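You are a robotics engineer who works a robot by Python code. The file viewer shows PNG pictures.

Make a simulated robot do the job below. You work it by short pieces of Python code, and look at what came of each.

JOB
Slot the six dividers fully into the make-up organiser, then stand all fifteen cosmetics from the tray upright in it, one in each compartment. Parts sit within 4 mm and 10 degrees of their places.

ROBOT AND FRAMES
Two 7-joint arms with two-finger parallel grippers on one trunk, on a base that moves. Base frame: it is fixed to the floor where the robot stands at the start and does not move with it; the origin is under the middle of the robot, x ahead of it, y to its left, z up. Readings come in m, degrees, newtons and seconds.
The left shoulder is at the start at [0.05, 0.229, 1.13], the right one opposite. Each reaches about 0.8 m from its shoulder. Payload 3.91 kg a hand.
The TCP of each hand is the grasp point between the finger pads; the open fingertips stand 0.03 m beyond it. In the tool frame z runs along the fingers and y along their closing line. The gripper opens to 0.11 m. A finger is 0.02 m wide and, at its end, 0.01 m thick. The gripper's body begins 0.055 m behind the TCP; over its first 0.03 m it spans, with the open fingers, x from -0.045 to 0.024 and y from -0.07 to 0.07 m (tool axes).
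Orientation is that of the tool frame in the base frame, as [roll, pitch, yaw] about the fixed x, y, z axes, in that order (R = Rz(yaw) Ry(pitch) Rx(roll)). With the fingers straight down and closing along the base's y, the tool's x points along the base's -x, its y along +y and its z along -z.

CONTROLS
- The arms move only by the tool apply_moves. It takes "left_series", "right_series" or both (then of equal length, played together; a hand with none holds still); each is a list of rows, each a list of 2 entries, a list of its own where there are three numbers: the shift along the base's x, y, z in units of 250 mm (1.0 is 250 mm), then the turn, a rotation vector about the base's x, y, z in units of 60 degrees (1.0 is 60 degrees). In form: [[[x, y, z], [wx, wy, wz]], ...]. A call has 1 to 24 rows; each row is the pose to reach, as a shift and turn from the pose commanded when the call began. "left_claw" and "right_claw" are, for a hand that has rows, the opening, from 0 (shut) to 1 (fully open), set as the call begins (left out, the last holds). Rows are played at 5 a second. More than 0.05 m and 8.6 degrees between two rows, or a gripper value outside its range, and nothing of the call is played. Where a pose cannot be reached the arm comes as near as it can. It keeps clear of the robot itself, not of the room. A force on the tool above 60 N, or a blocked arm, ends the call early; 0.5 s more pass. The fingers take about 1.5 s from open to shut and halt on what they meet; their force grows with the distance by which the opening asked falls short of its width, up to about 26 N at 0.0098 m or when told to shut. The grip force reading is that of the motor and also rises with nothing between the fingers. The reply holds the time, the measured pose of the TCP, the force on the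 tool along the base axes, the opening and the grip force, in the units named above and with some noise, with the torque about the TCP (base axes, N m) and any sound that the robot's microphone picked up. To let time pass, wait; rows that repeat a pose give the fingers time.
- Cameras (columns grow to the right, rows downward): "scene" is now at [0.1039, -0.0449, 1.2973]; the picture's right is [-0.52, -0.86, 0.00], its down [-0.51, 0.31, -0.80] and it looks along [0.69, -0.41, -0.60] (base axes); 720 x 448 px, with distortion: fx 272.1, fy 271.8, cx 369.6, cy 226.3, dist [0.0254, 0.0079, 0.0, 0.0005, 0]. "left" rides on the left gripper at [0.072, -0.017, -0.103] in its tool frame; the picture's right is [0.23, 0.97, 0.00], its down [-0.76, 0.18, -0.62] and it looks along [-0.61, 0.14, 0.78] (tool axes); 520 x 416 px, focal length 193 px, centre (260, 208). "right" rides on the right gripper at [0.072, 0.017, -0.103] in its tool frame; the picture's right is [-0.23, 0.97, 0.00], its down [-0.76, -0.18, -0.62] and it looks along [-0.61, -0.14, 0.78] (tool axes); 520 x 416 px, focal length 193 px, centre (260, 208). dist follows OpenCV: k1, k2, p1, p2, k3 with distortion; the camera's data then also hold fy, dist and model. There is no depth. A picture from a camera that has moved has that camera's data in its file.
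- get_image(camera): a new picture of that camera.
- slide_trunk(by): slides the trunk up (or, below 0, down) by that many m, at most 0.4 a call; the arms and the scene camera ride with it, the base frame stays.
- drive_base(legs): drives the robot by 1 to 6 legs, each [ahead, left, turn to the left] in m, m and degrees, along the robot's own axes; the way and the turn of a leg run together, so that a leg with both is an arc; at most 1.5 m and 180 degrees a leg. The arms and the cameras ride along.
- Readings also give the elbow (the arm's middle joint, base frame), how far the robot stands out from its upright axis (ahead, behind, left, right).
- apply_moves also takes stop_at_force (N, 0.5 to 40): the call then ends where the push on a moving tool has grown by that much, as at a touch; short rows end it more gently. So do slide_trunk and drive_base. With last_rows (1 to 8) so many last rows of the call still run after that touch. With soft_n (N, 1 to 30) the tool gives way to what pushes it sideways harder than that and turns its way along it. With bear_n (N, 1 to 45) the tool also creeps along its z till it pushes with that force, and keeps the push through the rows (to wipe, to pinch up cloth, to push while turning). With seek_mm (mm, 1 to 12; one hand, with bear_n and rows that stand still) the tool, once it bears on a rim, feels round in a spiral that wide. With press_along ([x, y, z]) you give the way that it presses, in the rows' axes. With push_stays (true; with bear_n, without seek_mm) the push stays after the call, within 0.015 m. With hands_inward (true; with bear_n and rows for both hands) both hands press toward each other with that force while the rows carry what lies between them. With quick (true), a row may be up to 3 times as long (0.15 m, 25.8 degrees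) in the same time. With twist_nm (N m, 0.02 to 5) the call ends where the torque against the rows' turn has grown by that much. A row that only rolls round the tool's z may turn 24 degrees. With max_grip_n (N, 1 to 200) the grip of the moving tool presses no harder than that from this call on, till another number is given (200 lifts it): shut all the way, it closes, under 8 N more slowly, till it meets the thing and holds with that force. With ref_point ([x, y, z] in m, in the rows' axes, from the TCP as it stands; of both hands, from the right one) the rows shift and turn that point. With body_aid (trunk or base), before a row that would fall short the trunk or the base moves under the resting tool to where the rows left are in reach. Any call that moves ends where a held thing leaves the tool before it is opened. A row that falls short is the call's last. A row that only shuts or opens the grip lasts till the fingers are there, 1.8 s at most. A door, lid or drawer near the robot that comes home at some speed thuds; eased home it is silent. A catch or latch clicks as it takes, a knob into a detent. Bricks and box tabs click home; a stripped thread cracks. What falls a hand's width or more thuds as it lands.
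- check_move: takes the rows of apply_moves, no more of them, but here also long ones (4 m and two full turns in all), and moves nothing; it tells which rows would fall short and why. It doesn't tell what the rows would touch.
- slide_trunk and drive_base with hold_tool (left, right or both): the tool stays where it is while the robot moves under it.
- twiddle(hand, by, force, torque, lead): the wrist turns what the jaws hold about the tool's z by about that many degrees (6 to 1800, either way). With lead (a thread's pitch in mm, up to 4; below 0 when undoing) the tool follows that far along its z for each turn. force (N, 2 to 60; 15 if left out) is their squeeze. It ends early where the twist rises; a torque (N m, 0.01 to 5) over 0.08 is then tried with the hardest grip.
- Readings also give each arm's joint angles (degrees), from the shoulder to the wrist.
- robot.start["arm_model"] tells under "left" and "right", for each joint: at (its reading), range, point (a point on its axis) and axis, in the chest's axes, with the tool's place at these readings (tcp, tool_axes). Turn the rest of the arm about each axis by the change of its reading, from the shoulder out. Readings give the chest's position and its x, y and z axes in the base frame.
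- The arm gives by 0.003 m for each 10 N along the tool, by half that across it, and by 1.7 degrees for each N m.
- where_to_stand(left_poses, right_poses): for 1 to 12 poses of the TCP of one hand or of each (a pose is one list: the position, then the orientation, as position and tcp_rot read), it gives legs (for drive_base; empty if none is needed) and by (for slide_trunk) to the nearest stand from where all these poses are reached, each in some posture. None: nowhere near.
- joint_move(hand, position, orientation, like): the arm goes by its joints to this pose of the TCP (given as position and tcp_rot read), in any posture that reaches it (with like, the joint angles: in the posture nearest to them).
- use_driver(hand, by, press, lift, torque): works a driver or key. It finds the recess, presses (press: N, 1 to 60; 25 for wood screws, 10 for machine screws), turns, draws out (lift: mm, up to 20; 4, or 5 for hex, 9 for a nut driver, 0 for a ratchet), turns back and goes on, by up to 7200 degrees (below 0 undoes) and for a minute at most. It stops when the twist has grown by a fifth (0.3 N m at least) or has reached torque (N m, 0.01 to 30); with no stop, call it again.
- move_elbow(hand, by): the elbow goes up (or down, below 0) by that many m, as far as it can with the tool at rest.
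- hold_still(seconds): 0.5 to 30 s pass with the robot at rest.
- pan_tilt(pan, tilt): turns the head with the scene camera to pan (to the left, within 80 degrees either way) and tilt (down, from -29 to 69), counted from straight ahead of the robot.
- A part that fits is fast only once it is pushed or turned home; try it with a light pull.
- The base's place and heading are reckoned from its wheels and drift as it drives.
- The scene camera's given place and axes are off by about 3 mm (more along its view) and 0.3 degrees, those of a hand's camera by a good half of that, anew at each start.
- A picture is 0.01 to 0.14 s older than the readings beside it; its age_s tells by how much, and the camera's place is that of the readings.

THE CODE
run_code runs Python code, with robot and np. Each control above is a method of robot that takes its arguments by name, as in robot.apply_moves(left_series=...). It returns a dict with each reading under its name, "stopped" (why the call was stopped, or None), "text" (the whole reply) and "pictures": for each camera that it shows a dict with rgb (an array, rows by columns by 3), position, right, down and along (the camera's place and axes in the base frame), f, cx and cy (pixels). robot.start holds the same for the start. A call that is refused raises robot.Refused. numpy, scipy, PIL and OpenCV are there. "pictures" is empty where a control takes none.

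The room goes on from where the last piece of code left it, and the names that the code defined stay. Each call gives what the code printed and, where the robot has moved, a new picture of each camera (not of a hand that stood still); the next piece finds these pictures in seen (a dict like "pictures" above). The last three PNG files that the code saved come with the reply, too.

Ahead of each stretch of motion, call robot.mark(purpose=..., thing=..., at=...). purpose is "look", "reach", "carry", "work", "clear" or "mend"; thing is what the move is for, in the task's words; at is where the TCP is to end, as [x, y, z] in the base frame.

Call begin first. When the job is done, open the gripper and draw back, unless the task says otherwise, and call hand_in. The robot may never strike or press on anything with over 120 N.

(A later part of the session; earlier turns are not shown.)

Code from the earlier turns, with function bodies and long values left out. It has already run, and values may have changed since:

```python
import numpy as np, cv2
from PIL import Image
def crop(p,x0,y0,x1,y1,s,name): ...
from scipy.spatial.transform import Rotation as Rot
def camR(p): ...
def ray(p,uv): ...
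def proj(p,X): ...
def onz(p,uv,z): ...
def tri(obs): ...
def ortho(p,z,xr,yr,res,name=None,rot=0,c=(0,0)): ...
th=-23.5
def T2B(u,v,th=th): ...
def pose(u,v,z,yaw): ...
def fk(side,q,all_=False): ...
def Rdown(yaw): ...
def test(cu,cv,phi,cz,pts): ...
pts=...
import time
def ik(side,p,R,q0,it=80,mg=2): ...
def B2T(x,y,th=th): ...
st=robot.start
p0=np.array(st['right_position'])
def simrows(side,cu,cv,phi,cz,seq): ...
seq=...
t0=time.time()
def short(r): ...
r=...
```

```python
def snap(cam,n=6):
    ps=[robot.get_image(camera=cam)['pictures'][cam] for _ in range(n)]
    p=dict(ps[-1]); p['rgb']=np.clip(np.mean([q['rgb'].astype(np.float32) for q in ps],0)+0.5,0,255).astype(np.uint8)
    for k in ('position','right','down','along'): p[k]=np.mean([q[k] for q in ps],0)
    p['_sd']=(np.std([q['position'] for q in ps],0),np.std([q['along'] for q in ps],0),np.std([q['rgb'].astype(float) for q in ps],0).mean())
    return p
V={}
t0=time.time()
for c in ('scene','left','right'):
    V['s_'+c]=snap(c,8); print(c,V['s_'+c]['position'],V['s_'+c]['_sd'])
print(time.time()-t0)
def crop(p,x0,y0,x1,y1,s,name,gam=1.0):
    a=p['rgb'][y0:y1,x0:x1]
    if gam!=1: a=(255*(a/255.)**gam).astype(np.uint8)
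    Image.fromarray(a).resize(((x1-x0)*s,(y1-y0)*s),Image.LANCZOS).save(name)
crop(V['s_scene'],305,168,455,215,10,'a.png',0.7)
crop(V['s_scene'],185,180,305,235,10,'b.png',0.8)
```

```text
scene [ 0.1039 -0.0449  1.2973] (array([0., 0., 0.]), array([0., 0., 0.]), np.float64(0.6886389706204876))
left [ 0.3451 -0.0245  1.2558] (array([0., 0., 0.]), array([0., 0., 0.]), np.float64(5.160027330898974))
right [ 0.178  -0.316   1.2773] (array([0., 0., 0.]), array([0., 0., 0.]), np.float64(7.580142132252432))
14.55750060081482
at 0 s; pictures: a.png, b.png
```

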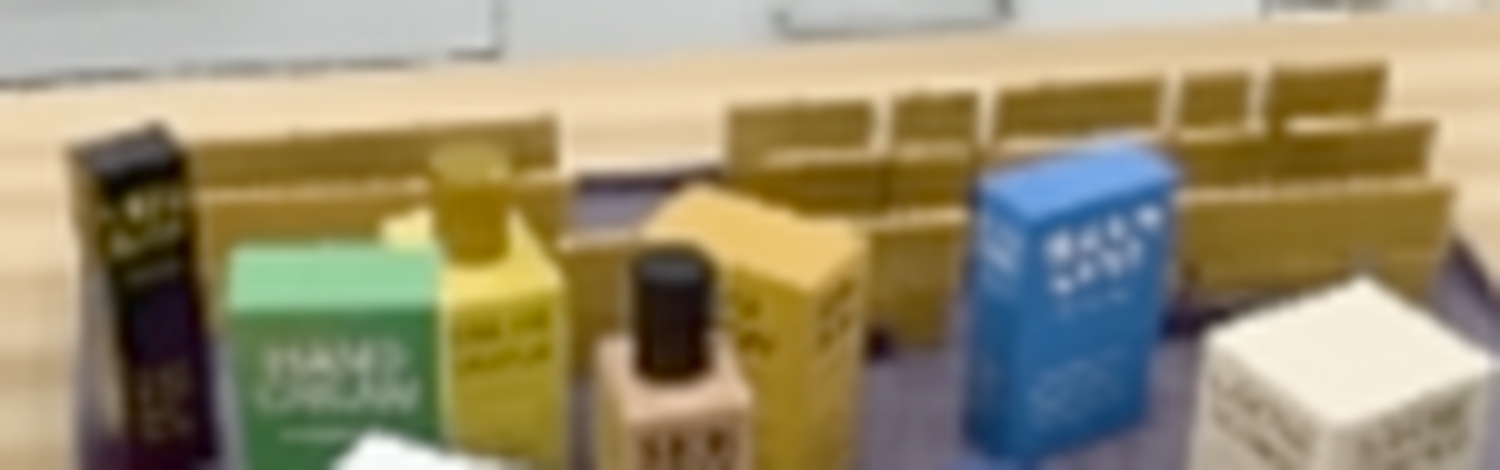

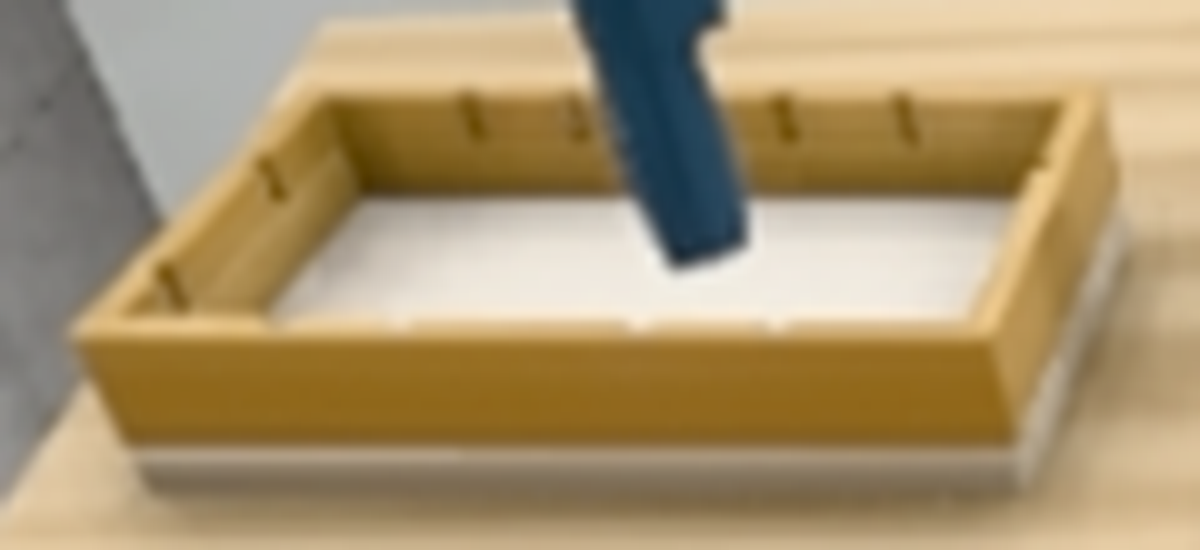

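```python
for p in [(-1.2,-0.5),(-1.0,-1.0),(-1.3,0.0)]:
    r=robot.where_to_stand(right_poses=[[p[0],p[1],1.0,180,0,0]]); print(p,r['text'])
```

```text
(-1.2, -0.5) legs: [[-0.525, -0.75, 0.0], [0.0, 0.0, -90.0]]
by: 0.0
(-1.0, -1.0) legs: [[-0.525, -0.75, 0.0], [0.0, 0.0, -15.0]]
by: 0.0
(-1.3, 0.0) legs: None
by: None
at 0 s; pictures: scene
```

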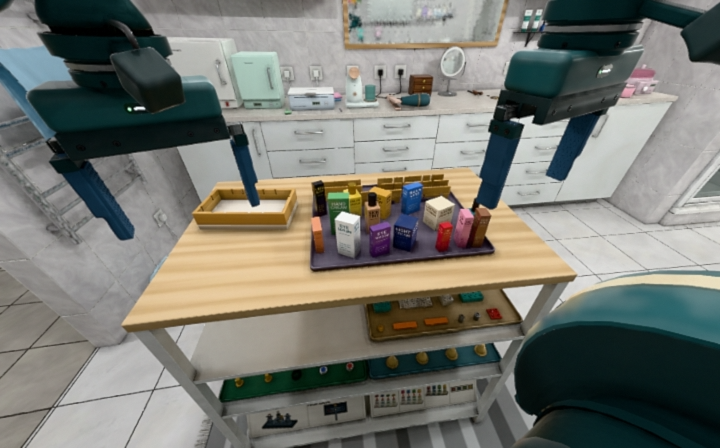

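```python
for p in [(-0.9,-0.3),(-1.0,-0.3),(-0.9,-0.6),(-0.95,0.0),(-1.1,-0.2)]:
    r=robot.where_to_stand(right_poses=[[p[0],p[1],1.0,180,0,0]]); lg=r.get('legs'); print(p,lg, B2T(lg[0][0],lg[0][1]) if lg else None)
```

```text
(-0.9, -0.3) [[-0.3, -0.225, 0.0], [0.0, 0.0, -60.0]] [-0.1854 -0.326 ]
(-1.0, -0.3) [[-0.3, -0.225, 0.0], [0.0, 0.0, -90.0]] [-0.1854 -0.326 ]
(-0.9, -0.6) [[-0.3, -0.225, 0.0], [0.0, 0.0, -60.0]] [-0.1854 -0.326 ]
(-0.95, 0.0) [[-0.225, -0.075, 0.0], [0.0, 0.0, -90.0]] [-0.1764 -0.1585]
(-1.1, -0.2) [[-0.3, -0.225, 0.0], [0.0, 0.0, -90.0]] [-0.1854 -0.326 ]
at 0 s; pictures: scene
```

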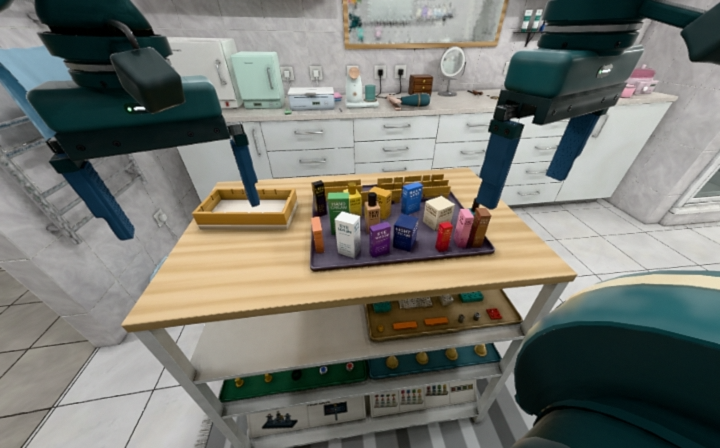

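```python
d=T2B(0.145,-0.069)-np.array([-0.0006,-0.0026]); a=np.radians(-73.6)
Vm=np.array([[np.sin(a),-(1-np.cos(a))],[1-np.cos(a),np.sin(a)]])/a
leg=np.linalg.solve(Vm,d); print(leg)
e=T2B(0.41,-0.39)
robot.mark(purpose='reach',thing='dividers',at=[float(e[0]),float(e[1]),1.152])
r=robot.drive_base(legs=[[float(leg[0]),float(leg[1]),-73.6]]); print(r['text'])
r=robot.pan_tilt(pan=62,tilt=37); print(r['text'])
```

```text
[ 0.1672 -0.0336]
time: 3.6
left_position: [0.2137, -0.5238, 1.1531]
left_tcp_rot: [-180.0, 0.1, 105.6]
left_wrist_force: [-0.4, -0.2, 0.0]
left_ft_torque: [0.0, -0.02, -0.02]
left_opening: 0.11
left_gripper_force: 0.1
left_joint angles: [105.9, 8.7, -70.6, 82.3, 103.9, -113.0, 79.1]
left_elbow: [0.4509, -0.3856, 1.2202]
right_position: [-0.1439, -0.4516, 1.1746]
right_tcp_rot: [-180.0, 0.1, 105.6]
right_wrist_force: [0.0, -0.6, -0.5]
right_ft_torque: [0.02, 0.0, 0.0]
right_opening: 0.1098
right_gripper_force: 0.0
right_joint angles: [19.9, 117.3, 18.1, 123.1, 134.7, -104.6, 38.7]
right_elbow: [-0.37, -0.2732, 1.275]
trunk travel left (down, up): [-0.35, 0.153]
robot x, y, heading: [0.1104, -0.1219, -74.3]
stands out: [0.462, 0.295, 0.323, 0.576]
chest position: [0.1093, -0.1199, 1.1313]
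chest axes: [[0.2697, -0.9629, -0.0003], [0.9629, 0.2697, 0.0002], [-0.0001, -0.0003, 1.0]]
head pan, tilt: [-31.0, 36.9]
time: 5.7
left_position: [0.2138, -0.5235, 1.1532]
left_tcp_rot: [-180.0, 0.1, 105.6]
left_wrist_force: [-0.1, -0.6, -1.0]
left_ft_torque: [0.0, -0.01, 0.03]
left_opening: 0.11
left_gripper_force: 0.1
left_joint angles: [105.9, 8.7, -70.6, 82.3, 103.9, -113.0, 79.1]
left_elbow: [0.4509, -0.3856, 1.2202]
right_position: [-0.1438, -0.4512, 1.1748]
right_tcp_rot: [-180.0, 0.1, 105.6]
right_wrist_force: [1.4, 0.2, -0.1]
right_ft_torque: [0.05, 0.02, -0.01]
right_opening: 0.1098
right_gripper_force: 0.1
right_joint angles: [19.9, 117.4, 18.1, 123.1, 134.7, -104.6, 38.7]
right_elbow: [-0.37, -0.2732, 1.275]
trunk travel left (down, up): [-0.35, 0.153]
robot x, y, heading: [0.1104, -0.1219, -74.3]
stands out: [0.461, 0.295, 0.323, 0.576]
chest position: [0.1094, -0.1196, 1.1313]
chest axes: [[0.2696, -0.963, 0.0], [0.963, 0.2696, 0.0], [0.0, 0.0, 1.0]]
head pan, tilt: [62.0, 37.0]
at 6 s; pictures: scene, right, left
```

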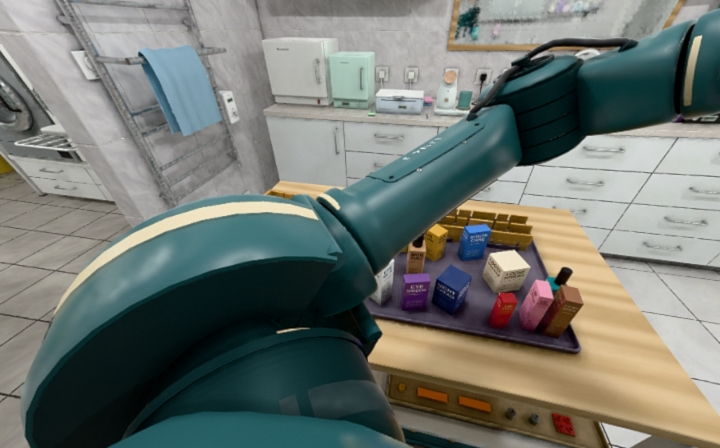

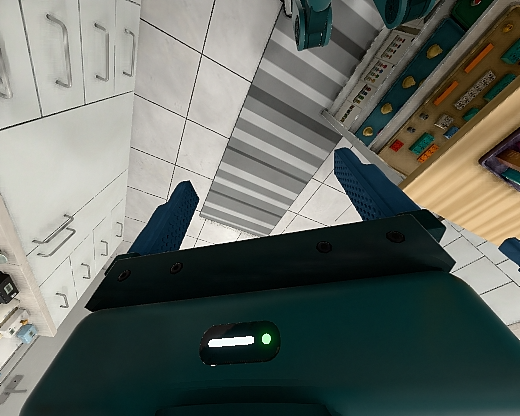

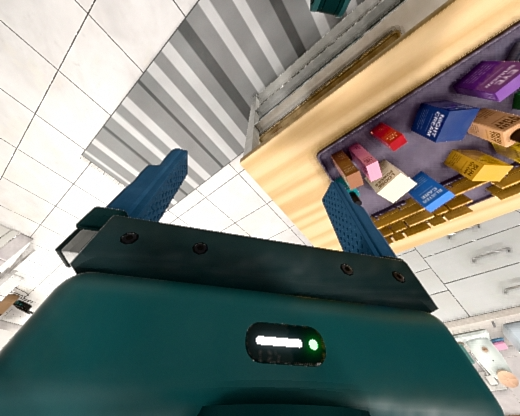

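```python
RW=Rot.from_euler('z',th,degrees=True).as_matrix()   # W -> base
def toW(p):
    p=dict(p)
    for k in ('position','right','down','along'): p[k]=RW.T@np.array(p[k],float)
    return p
for k in list(V): V[k]=toW(V[k])
G={'last':r}
def upd(r):
    if 'left_position' in r: G['last']=r
    return r
def cur(r=None):
    r=r or G['last']
    return RW.T@np.array(r['left_position']), RW.T@Rot.from_euler('xyz',r['left_tcp_rot'],degrees=True).as_matrix()
def yawof(R): return np.degrees(np.arctan2(-R[1,0],-R[0,0]))
def tiltof(R): return np.degrees(Rot.from_matrix(R@Rdown(yawof(R)).T).as_rotvec())
def info(r=None):
    r=r or G['last']; p,R=cur(r)
    print('t',r['time'],'pos',p,'yaw %.2f'%yawof(R),'tilt',tiltof(R)[:2].round(2),'F',(RW.T@np.array(r['left_wrist_force'])).round(1),'T',(RW.T@np.array(r['left_ft_torque'])).round(2),'open',r['left_opening'],'gf',r['left_gripper_force'],'\n  q',r['left_joint angles'],'chest z',r['chest position'][2],'stopped',r['stopped'])
    ex=[l for l in r['text'].split('\n') if not l.startswith(('time','left_','right_','trunk travel','robot x','stands out','chest','head pan'))]
    if ex: print('  EXTRA',ex)
def view(name,cam='left',n=6):
    p=toW(snap(cam,n)); p['tcp'],p['R']=cur(); p['open']=G['last']['left_opening']; p['cam']=cam; V[name]=p; return p
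G['yaw']=yawof(cur()[1])
def mkpath(wps,step=0.045,astep=7.8,rad=0.04,start=None,ease=True):
    # wps: list of (u,v,z,yaw[,tiltu,tiltv]); returns list of 6-vectors
    p,R=cur(); y=yawof(R); y+=360*round((G['yaw']-y)/360)
    s0=np.r_[p,y,tiltof(R)[:2]] if start is None else np.r_[start,np.zeros(6-len(start))]
    Pn=[s0]+[np.r_[w,np.zeros(6-len(w))] for w in wps]
    den=[Pn[0]]
    for i in range(1,len(Pn)-1):
        a,b,c=Pn[i-1],Pn[i],Pn[i+1]
        la,lc=np.linalg.norm((b-a)[:3])+1e-9,np.linalg.norm((c-b)[:3])+1e-9
        rr=rad[i-1] if hasattr(rad,'__len__') else rad
        A=b+(a-b)*min(0.5,rr/la); C=b+(c-b)*min(0.5,rr/lc)
        for t in np.linspace(0,1,12): den.append((1-t)**2*A+2*t*(1-t)*b+t*t*C)
    den.append(Pn[-1]); den=np.array(den); dd=np.diff(den,axis=0)
    cost=np.maximum(np.linalg.norm(dd[:,:3],axis=1)/step,np.linalg.norm(dd[:,3:],axis=1)/astep)+1e-9
    cs=np.r_[0,np.cumsum(cost)]; Lc=cs[-1]
    if ease:
        n=max(1,int(np.ceil(Lc)))
        while True:
            w=np.array([min(1,(i+1)*0.5,(n-i)*0.4-0.1) for i in range(n)])
            if w.sum()>=Lc: break
            n+=1
    else: n=max(1,int(np.ceil(Lc-1e-6))); w=np.ones(n)
    s=np.cumsum(w)/w.sum()*Lc
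    return np.array([[np.interp(x,cs,den[:,k]) for k in range(6)] for x in s])
def Rof(w): return Rot.from_rotvec(np.radians([w[4],w[5],0])).as_matrix()@Rdown(w[3])
def torows(path,p=None,R=None):
    if p is None: p,R=cur()
    rows=[]
    for w in path:
        rv=np.degrees(Rot.from_matrix(Rof(w)@R.T).as_rotvec())
        rows.append([[float(x) for x in RW@(w[:3]-p)/0.25],[float(x) for x in RW@rv/60]])
    return rows
def chk(wps,**k):
    path=mkpath(wps,**k); idx=np.unique(np.linspace(0,len(path)-1,min(24,len(path))).round().astype(int))
    r=robot.check_move(left_series=torows(path[idx])); print(len(path),'rows;',r['text']); return 'every row' in r['text']
def mark(purpose,thing,w): robot.mark(purpose=purpose,thing=thing,at=[float(x) for x in RW@np.array(w[:3])])
def go(wps,opening=None,step=0.045,astep=7.8,rad=0.04,ease=True,quiet=False,hold=0,**kw):
    path=mkpath(wps,step,astep,rad,ease=ease)
    if hold: path=np.r_[path,[path[-1]]*hold]
    nch=int(np.ceil(len(path)/24)); 
    for ch in np.array_split(path,nch):
        a=dict(left_series=torows(ch)); a.update(kw)
        if opening is not None: a['left_claw']=float(np.clip(opening/0.11,0,1)); opening=None
        r=upd(robot.apply_moves(**a))
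        y=yawof(cur()[1]); G['yaw']=y+360*round((ch[-1][3]-y)/360) if not r['stopped'] else y+360*round((G['yaw']-y)/360)
        if r['stopped']: break
    if not quiet: info()
    return r
info()
view('d_scene','scene',3); view('d_left')
print(robot.check_move(left_series=[[[2.2,0,0],[0,0,0]]])['text'])
chk([(0.62,-0.2,1.11,0),(0.85,-0.2,1.05,90),(0.88,-0.2,0.93,90)])
crop(V['d_scene'],370,190,600,360,6,'a.png',0.8)
crop(V['d_left'],300,40,520,260,5,'b.png',0.8)
```

```text
t 5.7 pos [ 0.4048 -0.3948  1.1532] yaw -50.90 tilt [-0.08 -0.06] F [ 0.1 -0.6 -1. ] T [ 0.   -0.01  0.03] open 0.11 gf 0.1 
  q [105.9, 8.7, -70.6, 82.3, 103.9, -113.0, 79.1] chest z 1.1313 stopped None
left hand would fall short: row 1 (row 1: joint 4 at its end (1 is at the shoulder); short by 0.026 m and 0.0 degrees; the last pose is in reach with the trunk moved by 0.1 m; with body_aid the robot looks for a place from which the rows are in reach)
22 rows; every row is in reach
at 6 s; pictures: scene, a.png, b.png
```

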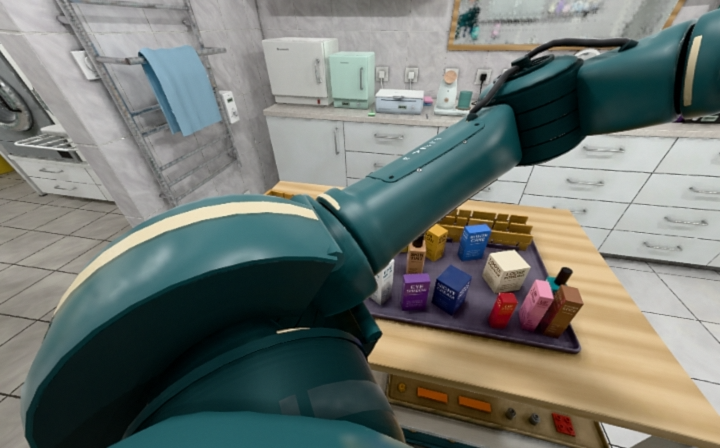

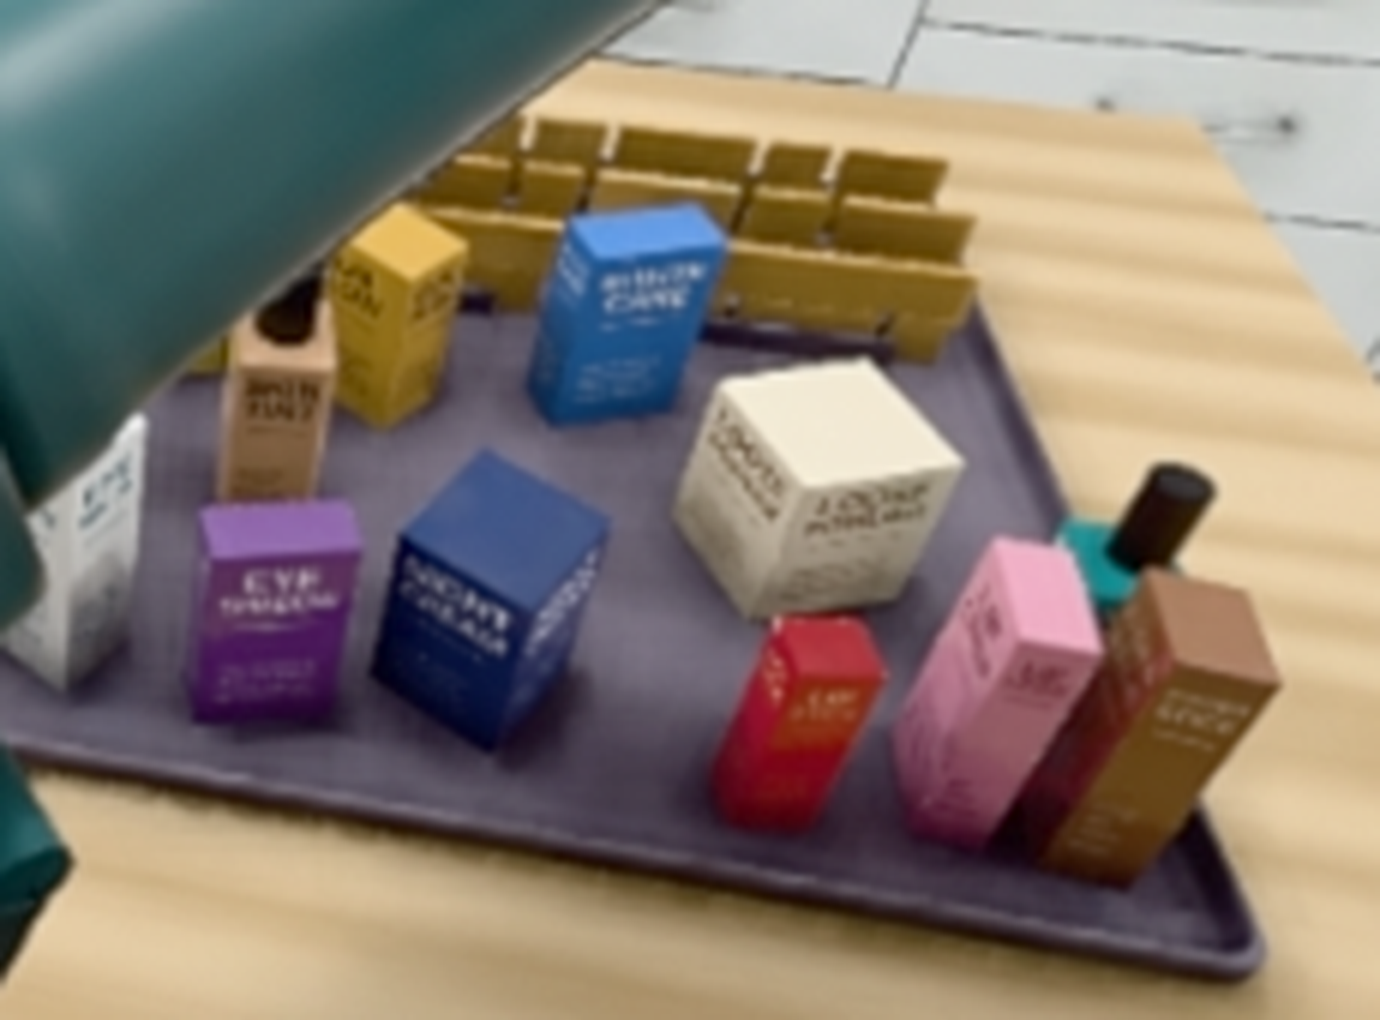

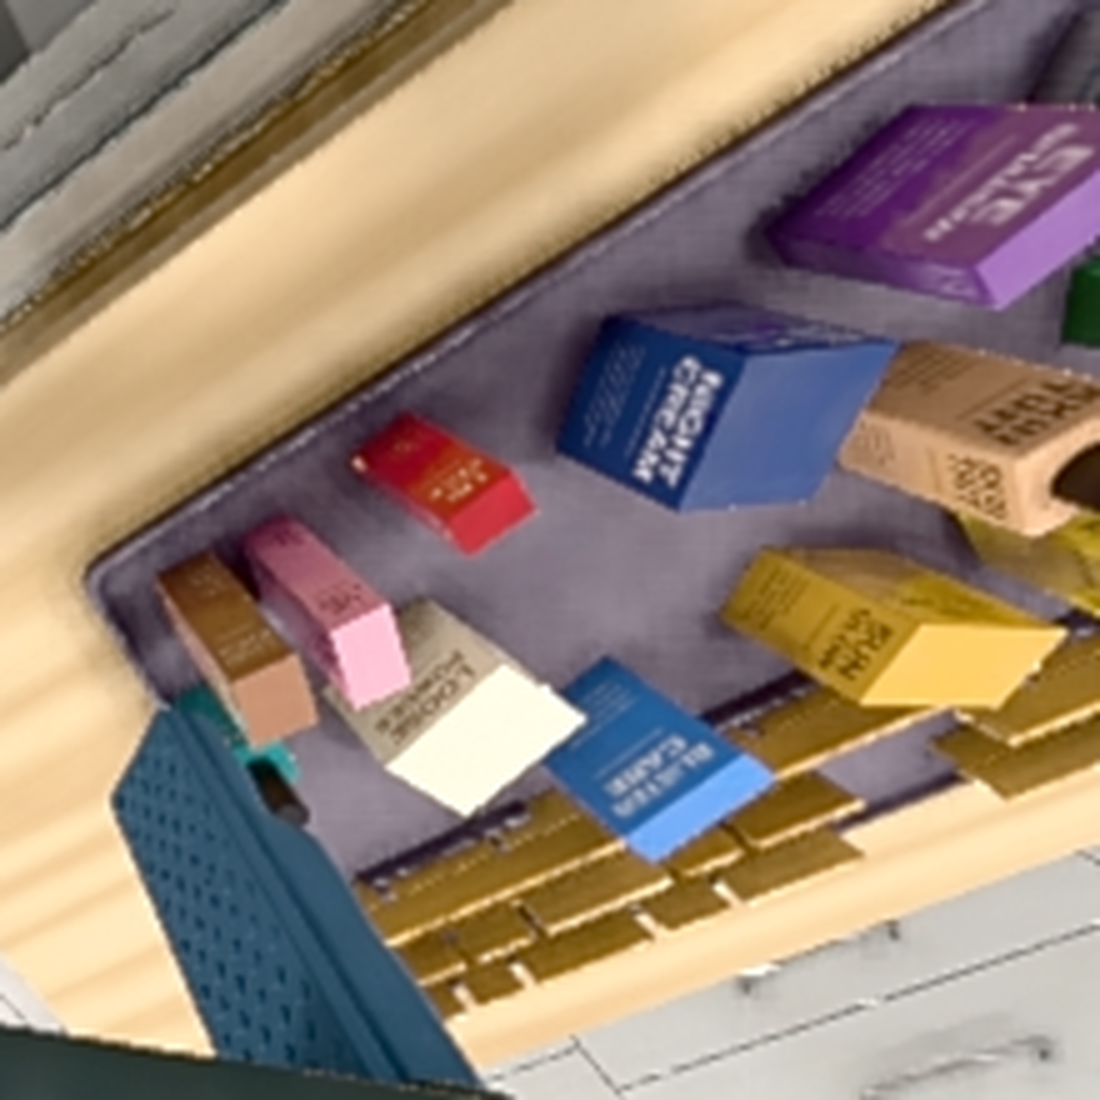

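```python
mark('reach','long divider',(0.86,-0.2,0.93))
r=go([(0.63,-0.20,1.11,0)],opening=0.016)
p=view('A')
crop(p,0,0,520,280,3,'a.png',0.8)
```

```text
t 7.8 pos [ 0.6294 -0.2004  1.1094] yaw -0.10 tilt [-0.4  0.4] F [ 0.3 -0.4  0.1] T [0. 0. 0.] open 0.0155 gf 0.0 
  q [115.7, 60.6, -90.7, 105.8, 108.8, -106.8, 98.7] chest z 1.131 stopped None
  EXTRA ["left joints allow a turn about the tool's z of: [270.0, -70.0]"]
at 8 s; pictures: scene, left, a.png
```

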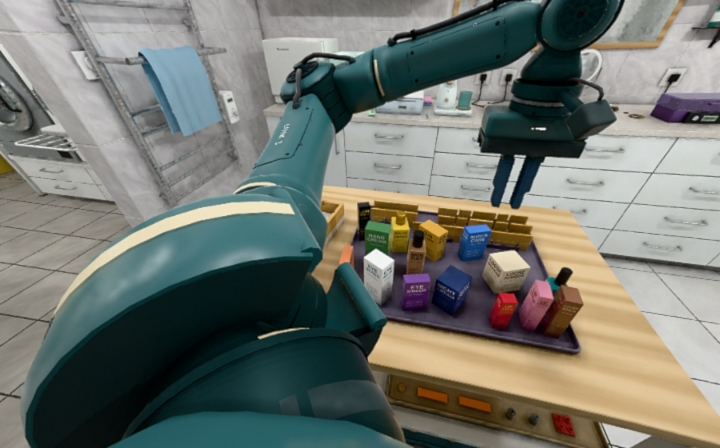

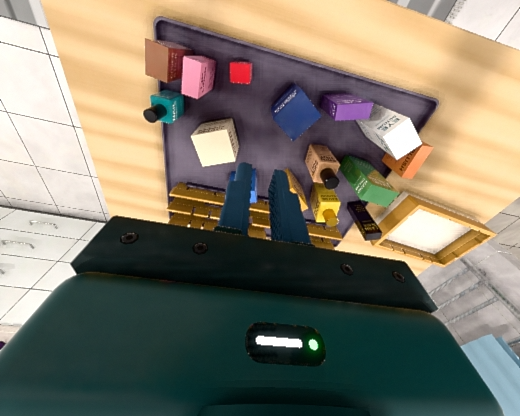

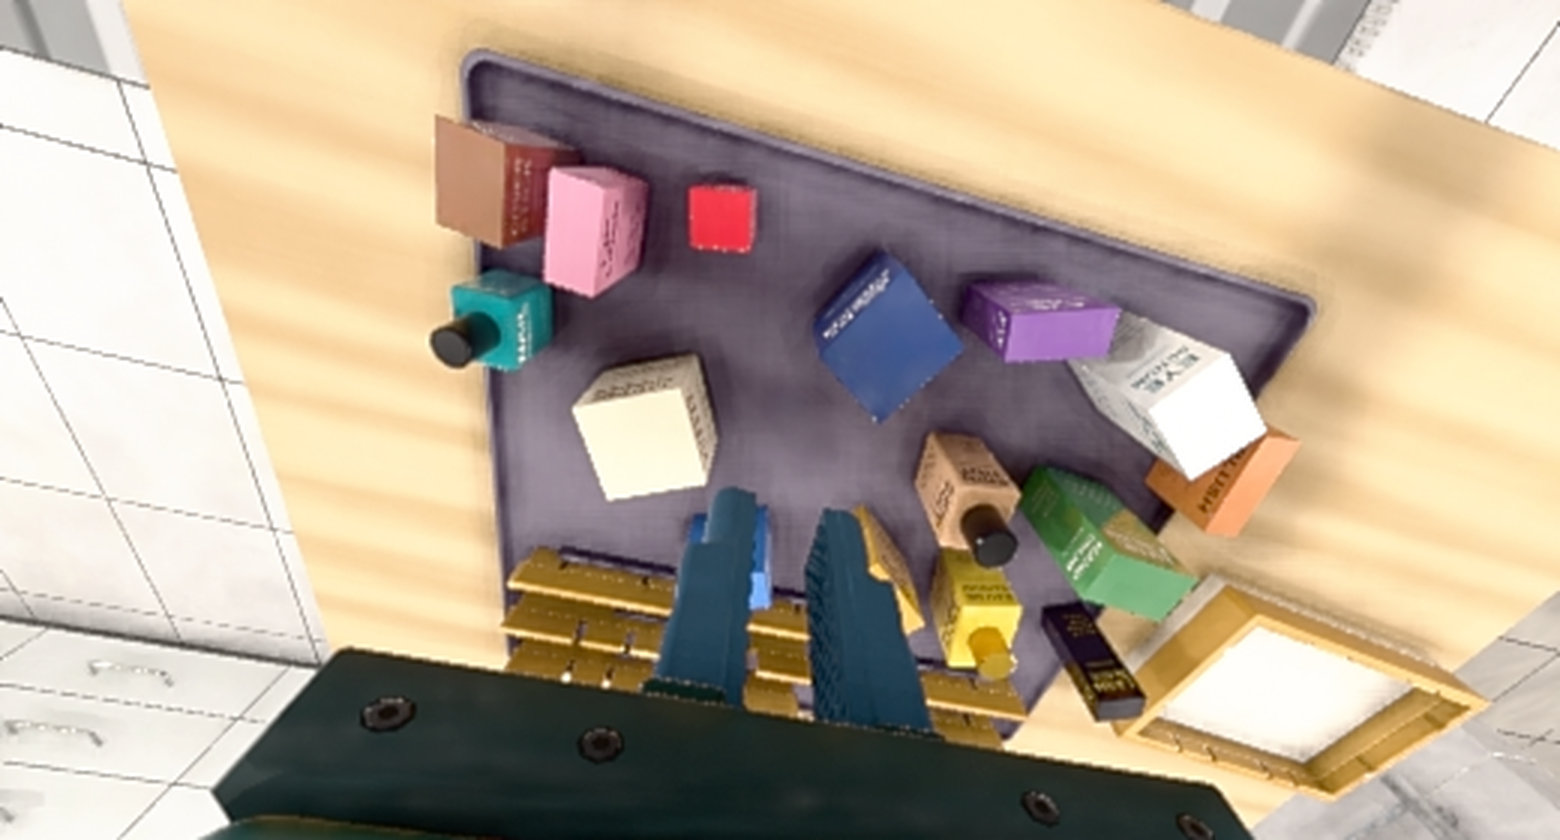

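```python
view('A_scene','scene',3)
r=robot.get_image(camera='left'); print(r['text'])
p=V['A']; print(p['position'],p['tcp'], p['R'].T@(p['position']-p['tcp']), camR(p)@p['R'])
from PIL import ImageDraw
def orthog(p,z,ur,vr,res,name,grid=0.02,gam=0.8,pts=None,rot=0,c=(0,0)):
    im=ortho(p,z,ur,vr,res,rot=rot,c=c); im=(255*(im/255.)**gam).astype(np.uint8); I=Image.fromarray(im); D=ImageDraw.Draw(I,'RGBA')
    if grid:
        for u in np.arange(np.ceil(ur[0]/grid)*grid,ur[1],grid):
            y=(ur[1]-u)/res; D.line([(0,y),(I.width,y)],fill=(0,255,255,60)); D.text((2,y),'%.3f'%u,fill=(255,0,0,255))
        for v in np.arange(np.ceil(vr[0]/grid)*grid,vr[1],grid):
            x=(vr[1]-v)/res; D.line([(x,0),(x,I.height)],fill=(0,255,255,60)); D.text((x,2),'%.3f'%v,fill=(255,0,0,255))
    if name: I.save(name)
    return I
crop(V['A_scene'],330,190,600,350,6,'a.png',0.8)
crop(p,150,160,370,260,7,'b.png',0.8)
crop(p,360,180,510,280,9,'c.png',1.0)
```

```text
taken
[ 0.5578 -0.2177  1.2115] [ 0.6294 -0.2004  1.1094] [ 0.0723 -0.0181 -0.1015] [[ 0.2266  0.974  -0.    ]
 [-0.7594  0.1767 -0.6262]
 [-0.6099  0.1419  0.7797]]
at 8 s; pictures: a.png, b.png, c.png
```

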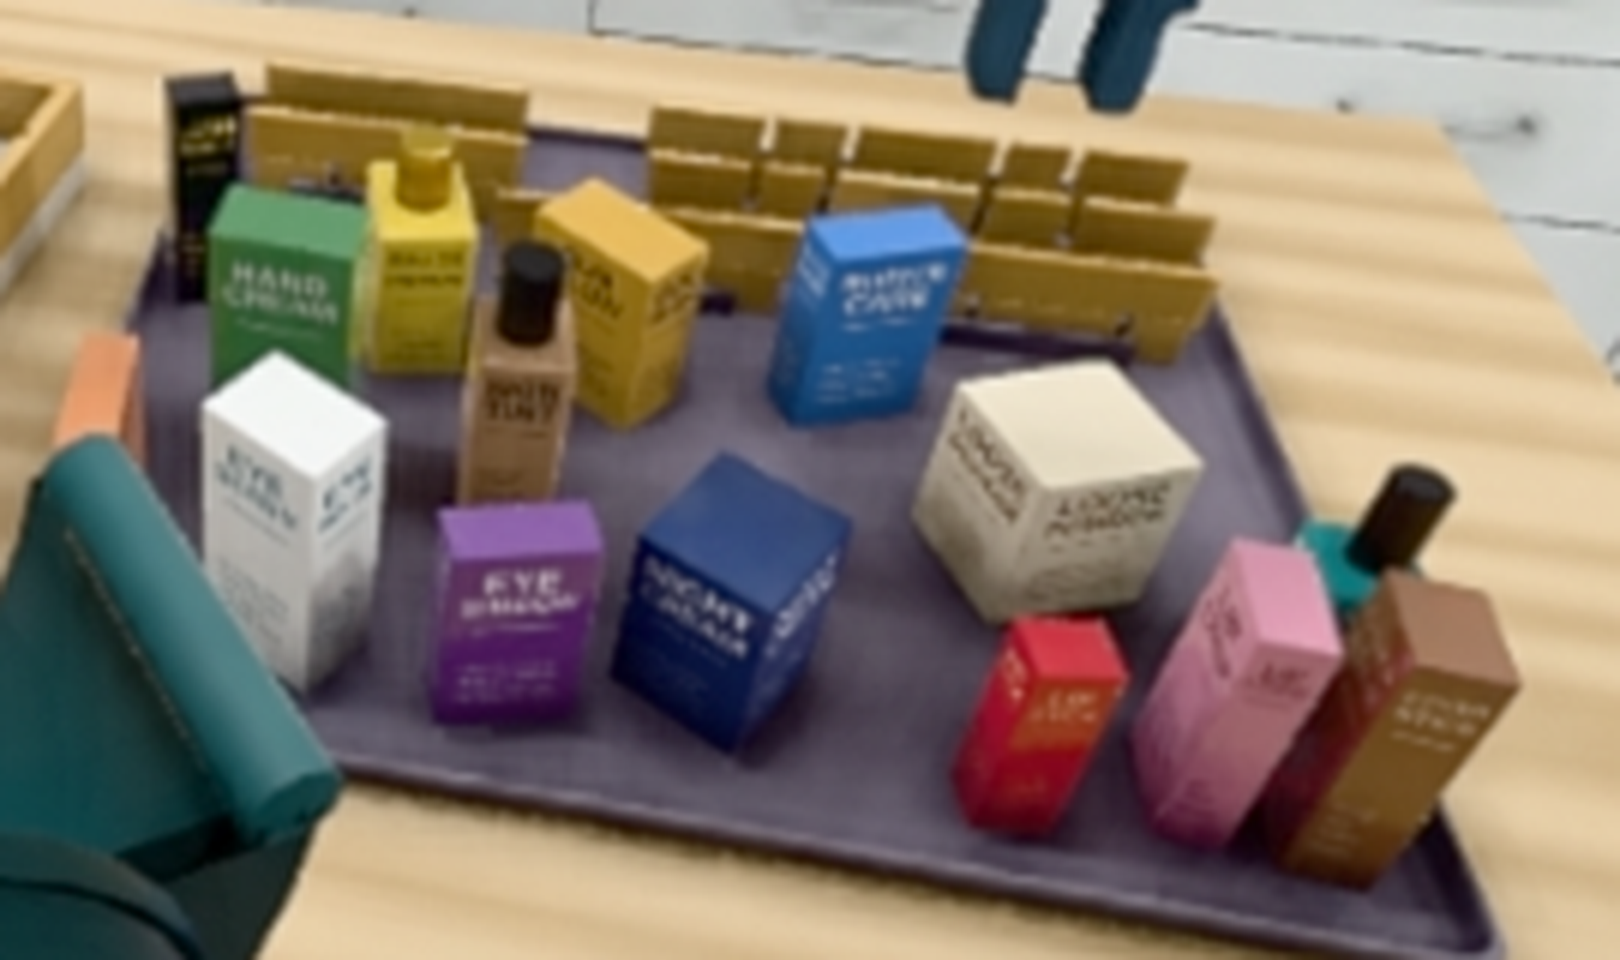

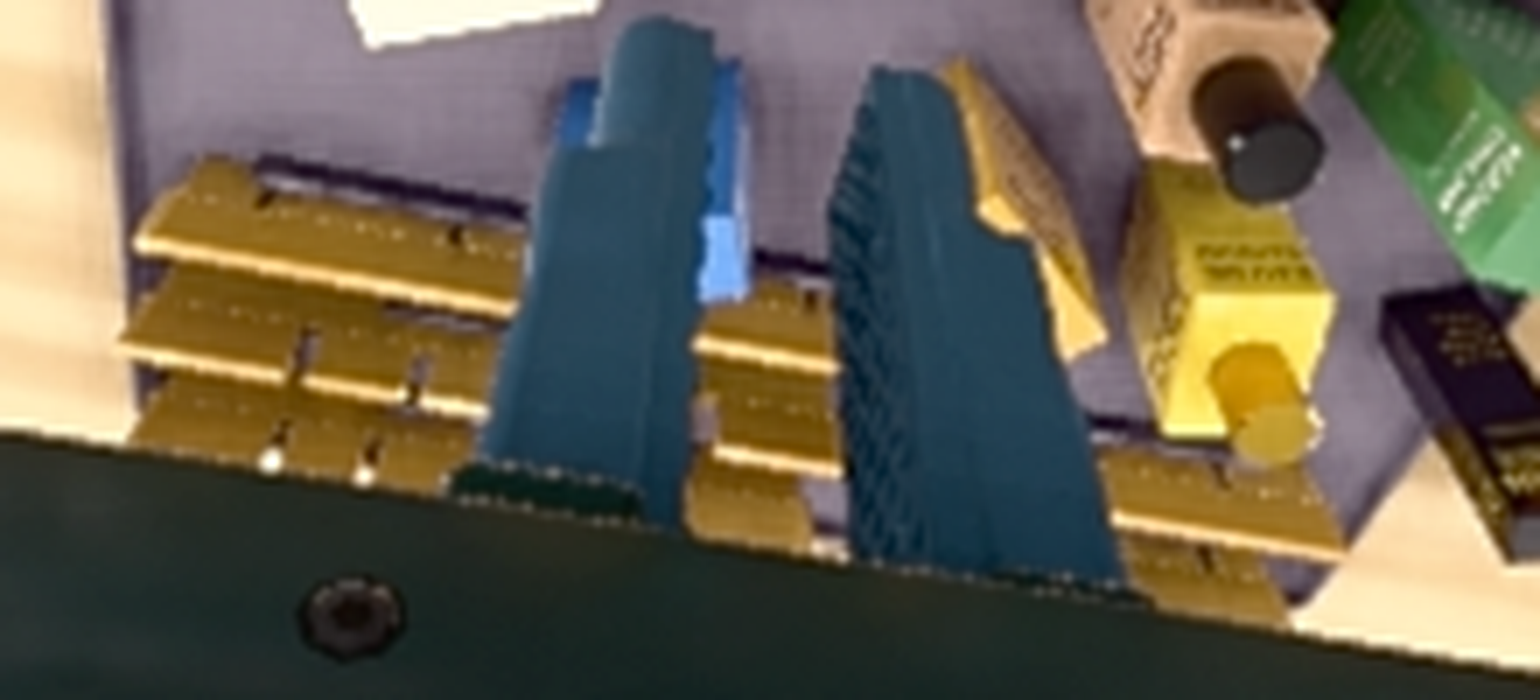

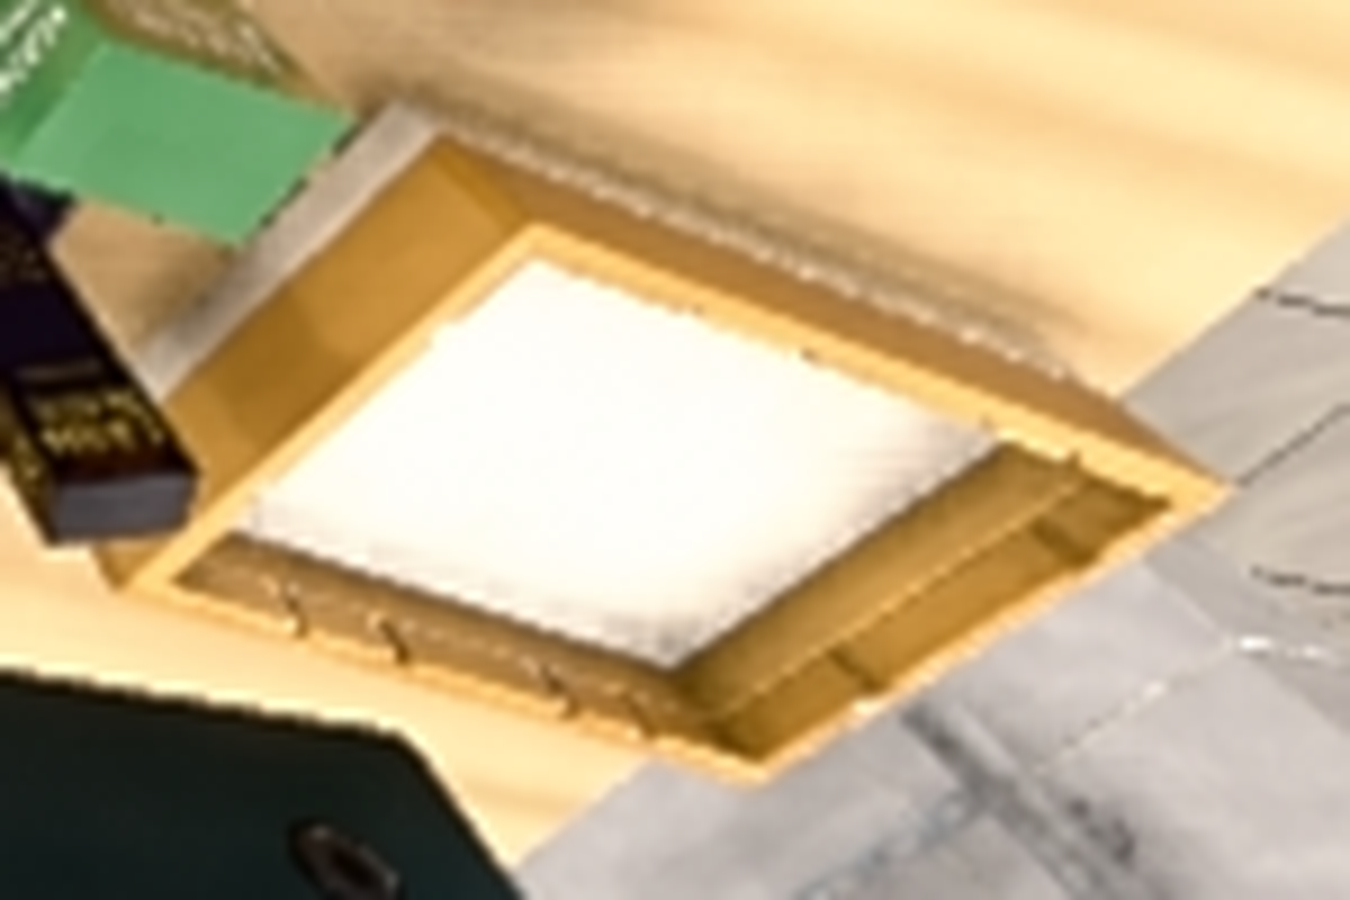

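```python
def rel(pc,r):
    p,R=cur(r); pc=toW(pc)
    return R.T@(pc['position']-p), camR(pc)@R
for nm,pc,rr in [('start',st['pictures']['left'],st),('A-reply',G['last']['pictures']['left'],G['last']),('A-seen',seen['left'] if 'left' in seen else robot.get_image(camera='left')['pictures']['left'],G['last'])]:
    t,Rc=rel(pc,rr); print(nm,pc['position'],t,Rc.ravel())
r=robot.get_image(camera='left'); print(r.keys())
def fkW(r):
    t,R=fk('left',r['left_joint angles']); C=np.array(r['chest axes']).T
    return RW.T@(C@t+r['chest position']),RW.T@C@R
t,R=fkW(G['last']); print(t,yawof(R),tiltof(R), cur()[0])
```

```text
Traceback (most recent call last):
  File "code17", line 5, in <module>
    for nm,pc,rr in [('start',st['pictures']['left'],st),('A-reply',G['last']['pictures']['left'],G['last']),('A-seen',seen['left'] if 'left' in seen else robot.get_image(camera='left')['pictures']['left'],G['last'])]:
                                                                    ~~~~~~~~~~~~~~~~~~~~~^^^^^^^^
KeyError: 'left'
at 8 s; pictures: none, as the robot has not moved
```

```python
print(G['last']['pictures'].keys(), seen.keys())
r=robot.get_image(camera='left'); print(r.keys())
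for nm,pc,rr in [('start',st['pictures']['left'],st),('A',r['pictures']['left'],G['last'])]:
    t,Rc=rel(pc,rr); print(nm,pc['position'],t,Rc.ravel())
def fkW(r):
    t,R=fk('left',r['left_joint angles']); C=np.array(r['chest axes']).T
    return RW.T@(C@t+r['chest position']),RW.T@C@R
t,R=fkW(G['last']); print(t,yawof(R),tiltof(R), cur()[0])
print(G['last']['text'])
print([m for m in dir(robot) if not m.startswith('_')])
```

```text
dict_keys([]) dict_keys(['scene', 'right', 'left'])
dict_keys(['stopped', 'text', 'taken', 'pictures'])
start [ 0.3451 -0.0245  1.2558] [ 0.0719 -0.0169 -0.104 ] [ 0.2271  0.9739 -0.0029 -0.7618  0.1758 -0.6235 -0.6067  0.1438  0.7818]
A [ 0.4247 -0.4221  1.2115] [ 0.0723 -0.0181 -0.1015] [ 0.2266  0.974  -0.     -0.7594  0.1767 -0.6262 -0.6099  0.1419  0.7797]
[ 0.6315 -0.2013  1.1088] -0.16089323645618664 [-0.3307  0.2596  0.0008] [ 0.6294 -0.2004  1.1094]
time: 7.8
left_position: [0.4973, -0.4348, 1.1094]
left_tcp_rot: [-179.6, -0.4, 156.4]
left_wrist_force: [0.1, -0.5, 0.1]
left_ft_torque: [0.0, 0.0, 0.0]
left_opening: 0.0155
left_gripper_force: 0.0
left_joint angles: [115.7, 60.6, -90.7, 105.8, 108.8, -106.8, 98.7]
left_elbow: [0.6349, -0.1845, 1.2074]
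right_position: [-0.1437, -0.4511, 1.1749]
right_tcp_rot: [-180.0, 0.1, 105.6]
right_wrist_force: [-0.5, -0.6, 0.3]
right_ft_torque: [0.0, 0.01, 0.01]
right_opening: 0.1098
right_gripper_force: 0.1
right_joint angles: [19.9, 117.3, 18.1, 123.2, 134.6, -104.5, 38.8]
right_elbow: [-0.37, -0.2732, 1.275]
left joints allow a turn about the tool's z of: [270.0, -70.0]
trunk travel left (down, up): [-0.35, 0.153]
robot x, y, heading: [0.1104, -0.1219, -74.3]
stands out: [0.466, 0.295, 0.552, 0.576]
chest position: [0.1103, -0.1215, 1.131]
chest axes: [[0.2696, -0.963, 0.0001], [0.963, 0.2696, -0.0002], [0.0002, 0.0002, 1.0]]
head pan, tilt: [62.0, 37.0]
['Refused', 'start']
at 8 s; pictures: none, as the robot has not moved
```

```python
for i in range(2):
    r=upd(robot.hold_still(seconds=0.5)); pc=robot.get_image(camera='left')['pictures']['left']
    t,Rc=rel(pc,r); print(cur()[0],r['left_tcp_rot'],pc['position'],pc['along'],pc['right'],t,r['left_joint angles'],r['chest position'])
```

```text
[ 0.6291 -0.2008  1.1094] [-179.7, -0.3, 156.3] [ 0.4257 -0.4216  1.2124] [ 0.6097 -0.1164 -0.7841] [ 0.1824  0.9832 -0.004 ] [ 0.0711 -0.0169 -0.1025] [115.7, 60.6, -90.7, 105.8, 108.8, -106.9, 98.7] [0.1101, -0.1216, 1.131]
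[ 0.6291 -0.2009  1.1095] [-179.7, -0.3, 156.3] [ 0.4256 -0.4216  1.2124] [ 0.6096 -0.1166 -0.7841] [ 0.1826  0.9831 -0.0041] [ 0.0712 -0.0168 -0.1024] [115.8, 60.5, -90.7, 105.8, 108.8, -106.9, 98.7] [0.1101, -0.1216, 1.131]
at 9 s; pictures: scene
```

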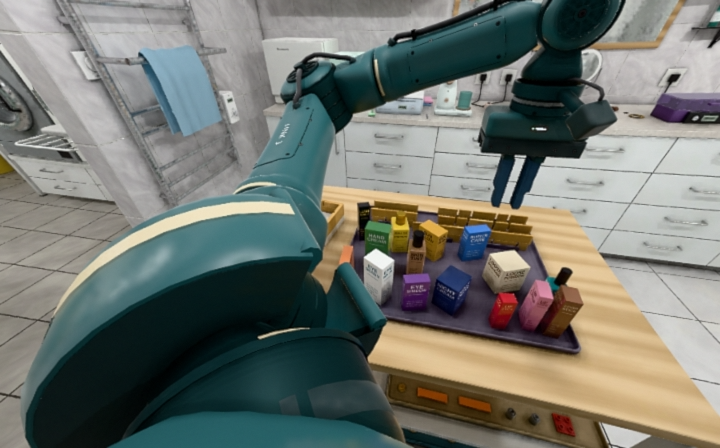

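```python
V['A0']=V['A']; view('A')
for k in ('d_left','A0','A'):
    p=V[k]; print(k,p['R'].T@(p['position']-p['tcp']),(camR(p)@p['R']).ravel(),p['age_s'],p['along'],p['position'])
a=cv2.cvtColor(V['A0']['rgb'],cv2.COLOR_RGB2GRAY).astype(np.float32); b=cv2.cvtColor(V['A']['rgb'],cv2.COLOR_RGB2GRAY).astype(np.float32)
for (x0,y0,x1,y1) in [(140,10,260,150),(260,70,430,170),(380,180,500,260),(100,230,420,380)]:
    print(cv2.phaseCorrelate(a[y0:y1,x0:x1].copy(),b[y0:y1,x0:x1].copy(),cv2.createHanningWindow((x1-x0,y1-y0),cv2.CV_32F))[0], end=' ')
    X=onz(V['A0'],((x0+x1)/2,(y0+y1)/2),0.9); print(proj(V['A'],X)-proj(V['A0'],X))
SA=V['A_scene'];A=V['A']
def c2(x0,y0,s,x,y): return (x0+(x+0.5)/s-0.5,y0+(y+0.5)/s-0.5)
for n,(s_,a_) in dict(row1R=((1219,281),(135,243)),row2R=((1217,218),(118,348)),L2=((247,110),(1347,556))).items():
    print(n,tri([(SA,c2(330,190,6,*s_)),(V['A0'],c2(150,160,7,*a_))]))
```

```text
d_left [ 0.0714 -0.0181 -0.1032] [ 0.228   0.9737  0.0001 -0.7626  0.1786 -0.6217 -0.6054  0.1417  0.7832] 0.032 [ 0.4926 -0.3815 -0.7821] [ 0.3456 -0.3507  1.2563]
A0 [ 0.0723 -0.0181 -0.1015] [ 0.2266  0.974  -0.     -0.7594  0.1767 -0.6262 -0.6099  0.1419  0.7797] 0.037 [ 0.6046  0.1354 -0.7849] [ 0.5578 -0.2177  1.2115]
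A [ 0.0712 -0.0168 -0.1024] [ 0.2279  0.9737  0.0002 -0.7596  0.178  -0.6256 -0.6091  0.1424  0.7802] 0.025 [ 0.6055  0.1361 -0.7841] [ 0.5584 -0.2169  1.2124]
(0.029638411017316457, 0.2475160574538222) [[-0.7279 -1.0977]]
(-0.023551537087058705, -0.2670883114051179) [[-0.6578 -1.087 ]]
(0.046505755944693306, -0.4433500697248789) [[-0.5981 -0.9933]]
(-0.007568109143079482, 0.009869604529768594) [[-0.203  -0.6959]]
row1R (array([ 0.8068, -0.346 ,  0.8979]), [array([-0.3, -0.1]), array([-0.3, -0.1])])
row2R (array([ 0.8414, -0.3514,  0.9037]), [array([-0.6, -0.2]), array([-0.6, -0.3])])
L2 (array([0.8387, 0.0391, 0.9066]), [array([0.1, 0.3]), array([0.1, 0.3])])
at 9 s; pictures: none, as the robot has not moved
```

```python
mark('reach','long divider',(0.843,-0.262,0.92))
chk([(0.843,-0.262,1.0,90),(0.843,-0.262,0.92,90)])
r=go([(0.82,-0.255,1.04,85),(0.843,-0.262,0.99,90)])
p=view('B'); print(p['R'].T@(p['position']-p['tcp']))
crop(p,0,0,520,280,3,'a.png',0.8)
_=orthog(p,0.904,(0.76,0.92),(-0.38,0.0),0.00025,'b.png',grid=0.01)
```

```text
15 rows; every row is in reach
t 12.1 pos [ 0.8439 -0.2609  0.99  ] yaw 90.20 tilt [0.1 0.3] F [-0.4 -0.1 -0.3] T [0.02 0.01 0.  ] open 0.0155 gf 0.1 
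  q [99.5, 42.3, -100.4, 47.8, 98.0, -92.1, 146.0] chest z 1.1315 stopped None
  EXTRA ["left joints allow a turn about the tool's z of: [310.0, -20.0]"]
[ 0.0732 -0.0157 -0.1029]
at 12 s; pictures: scene, left, a.png, b.png
```

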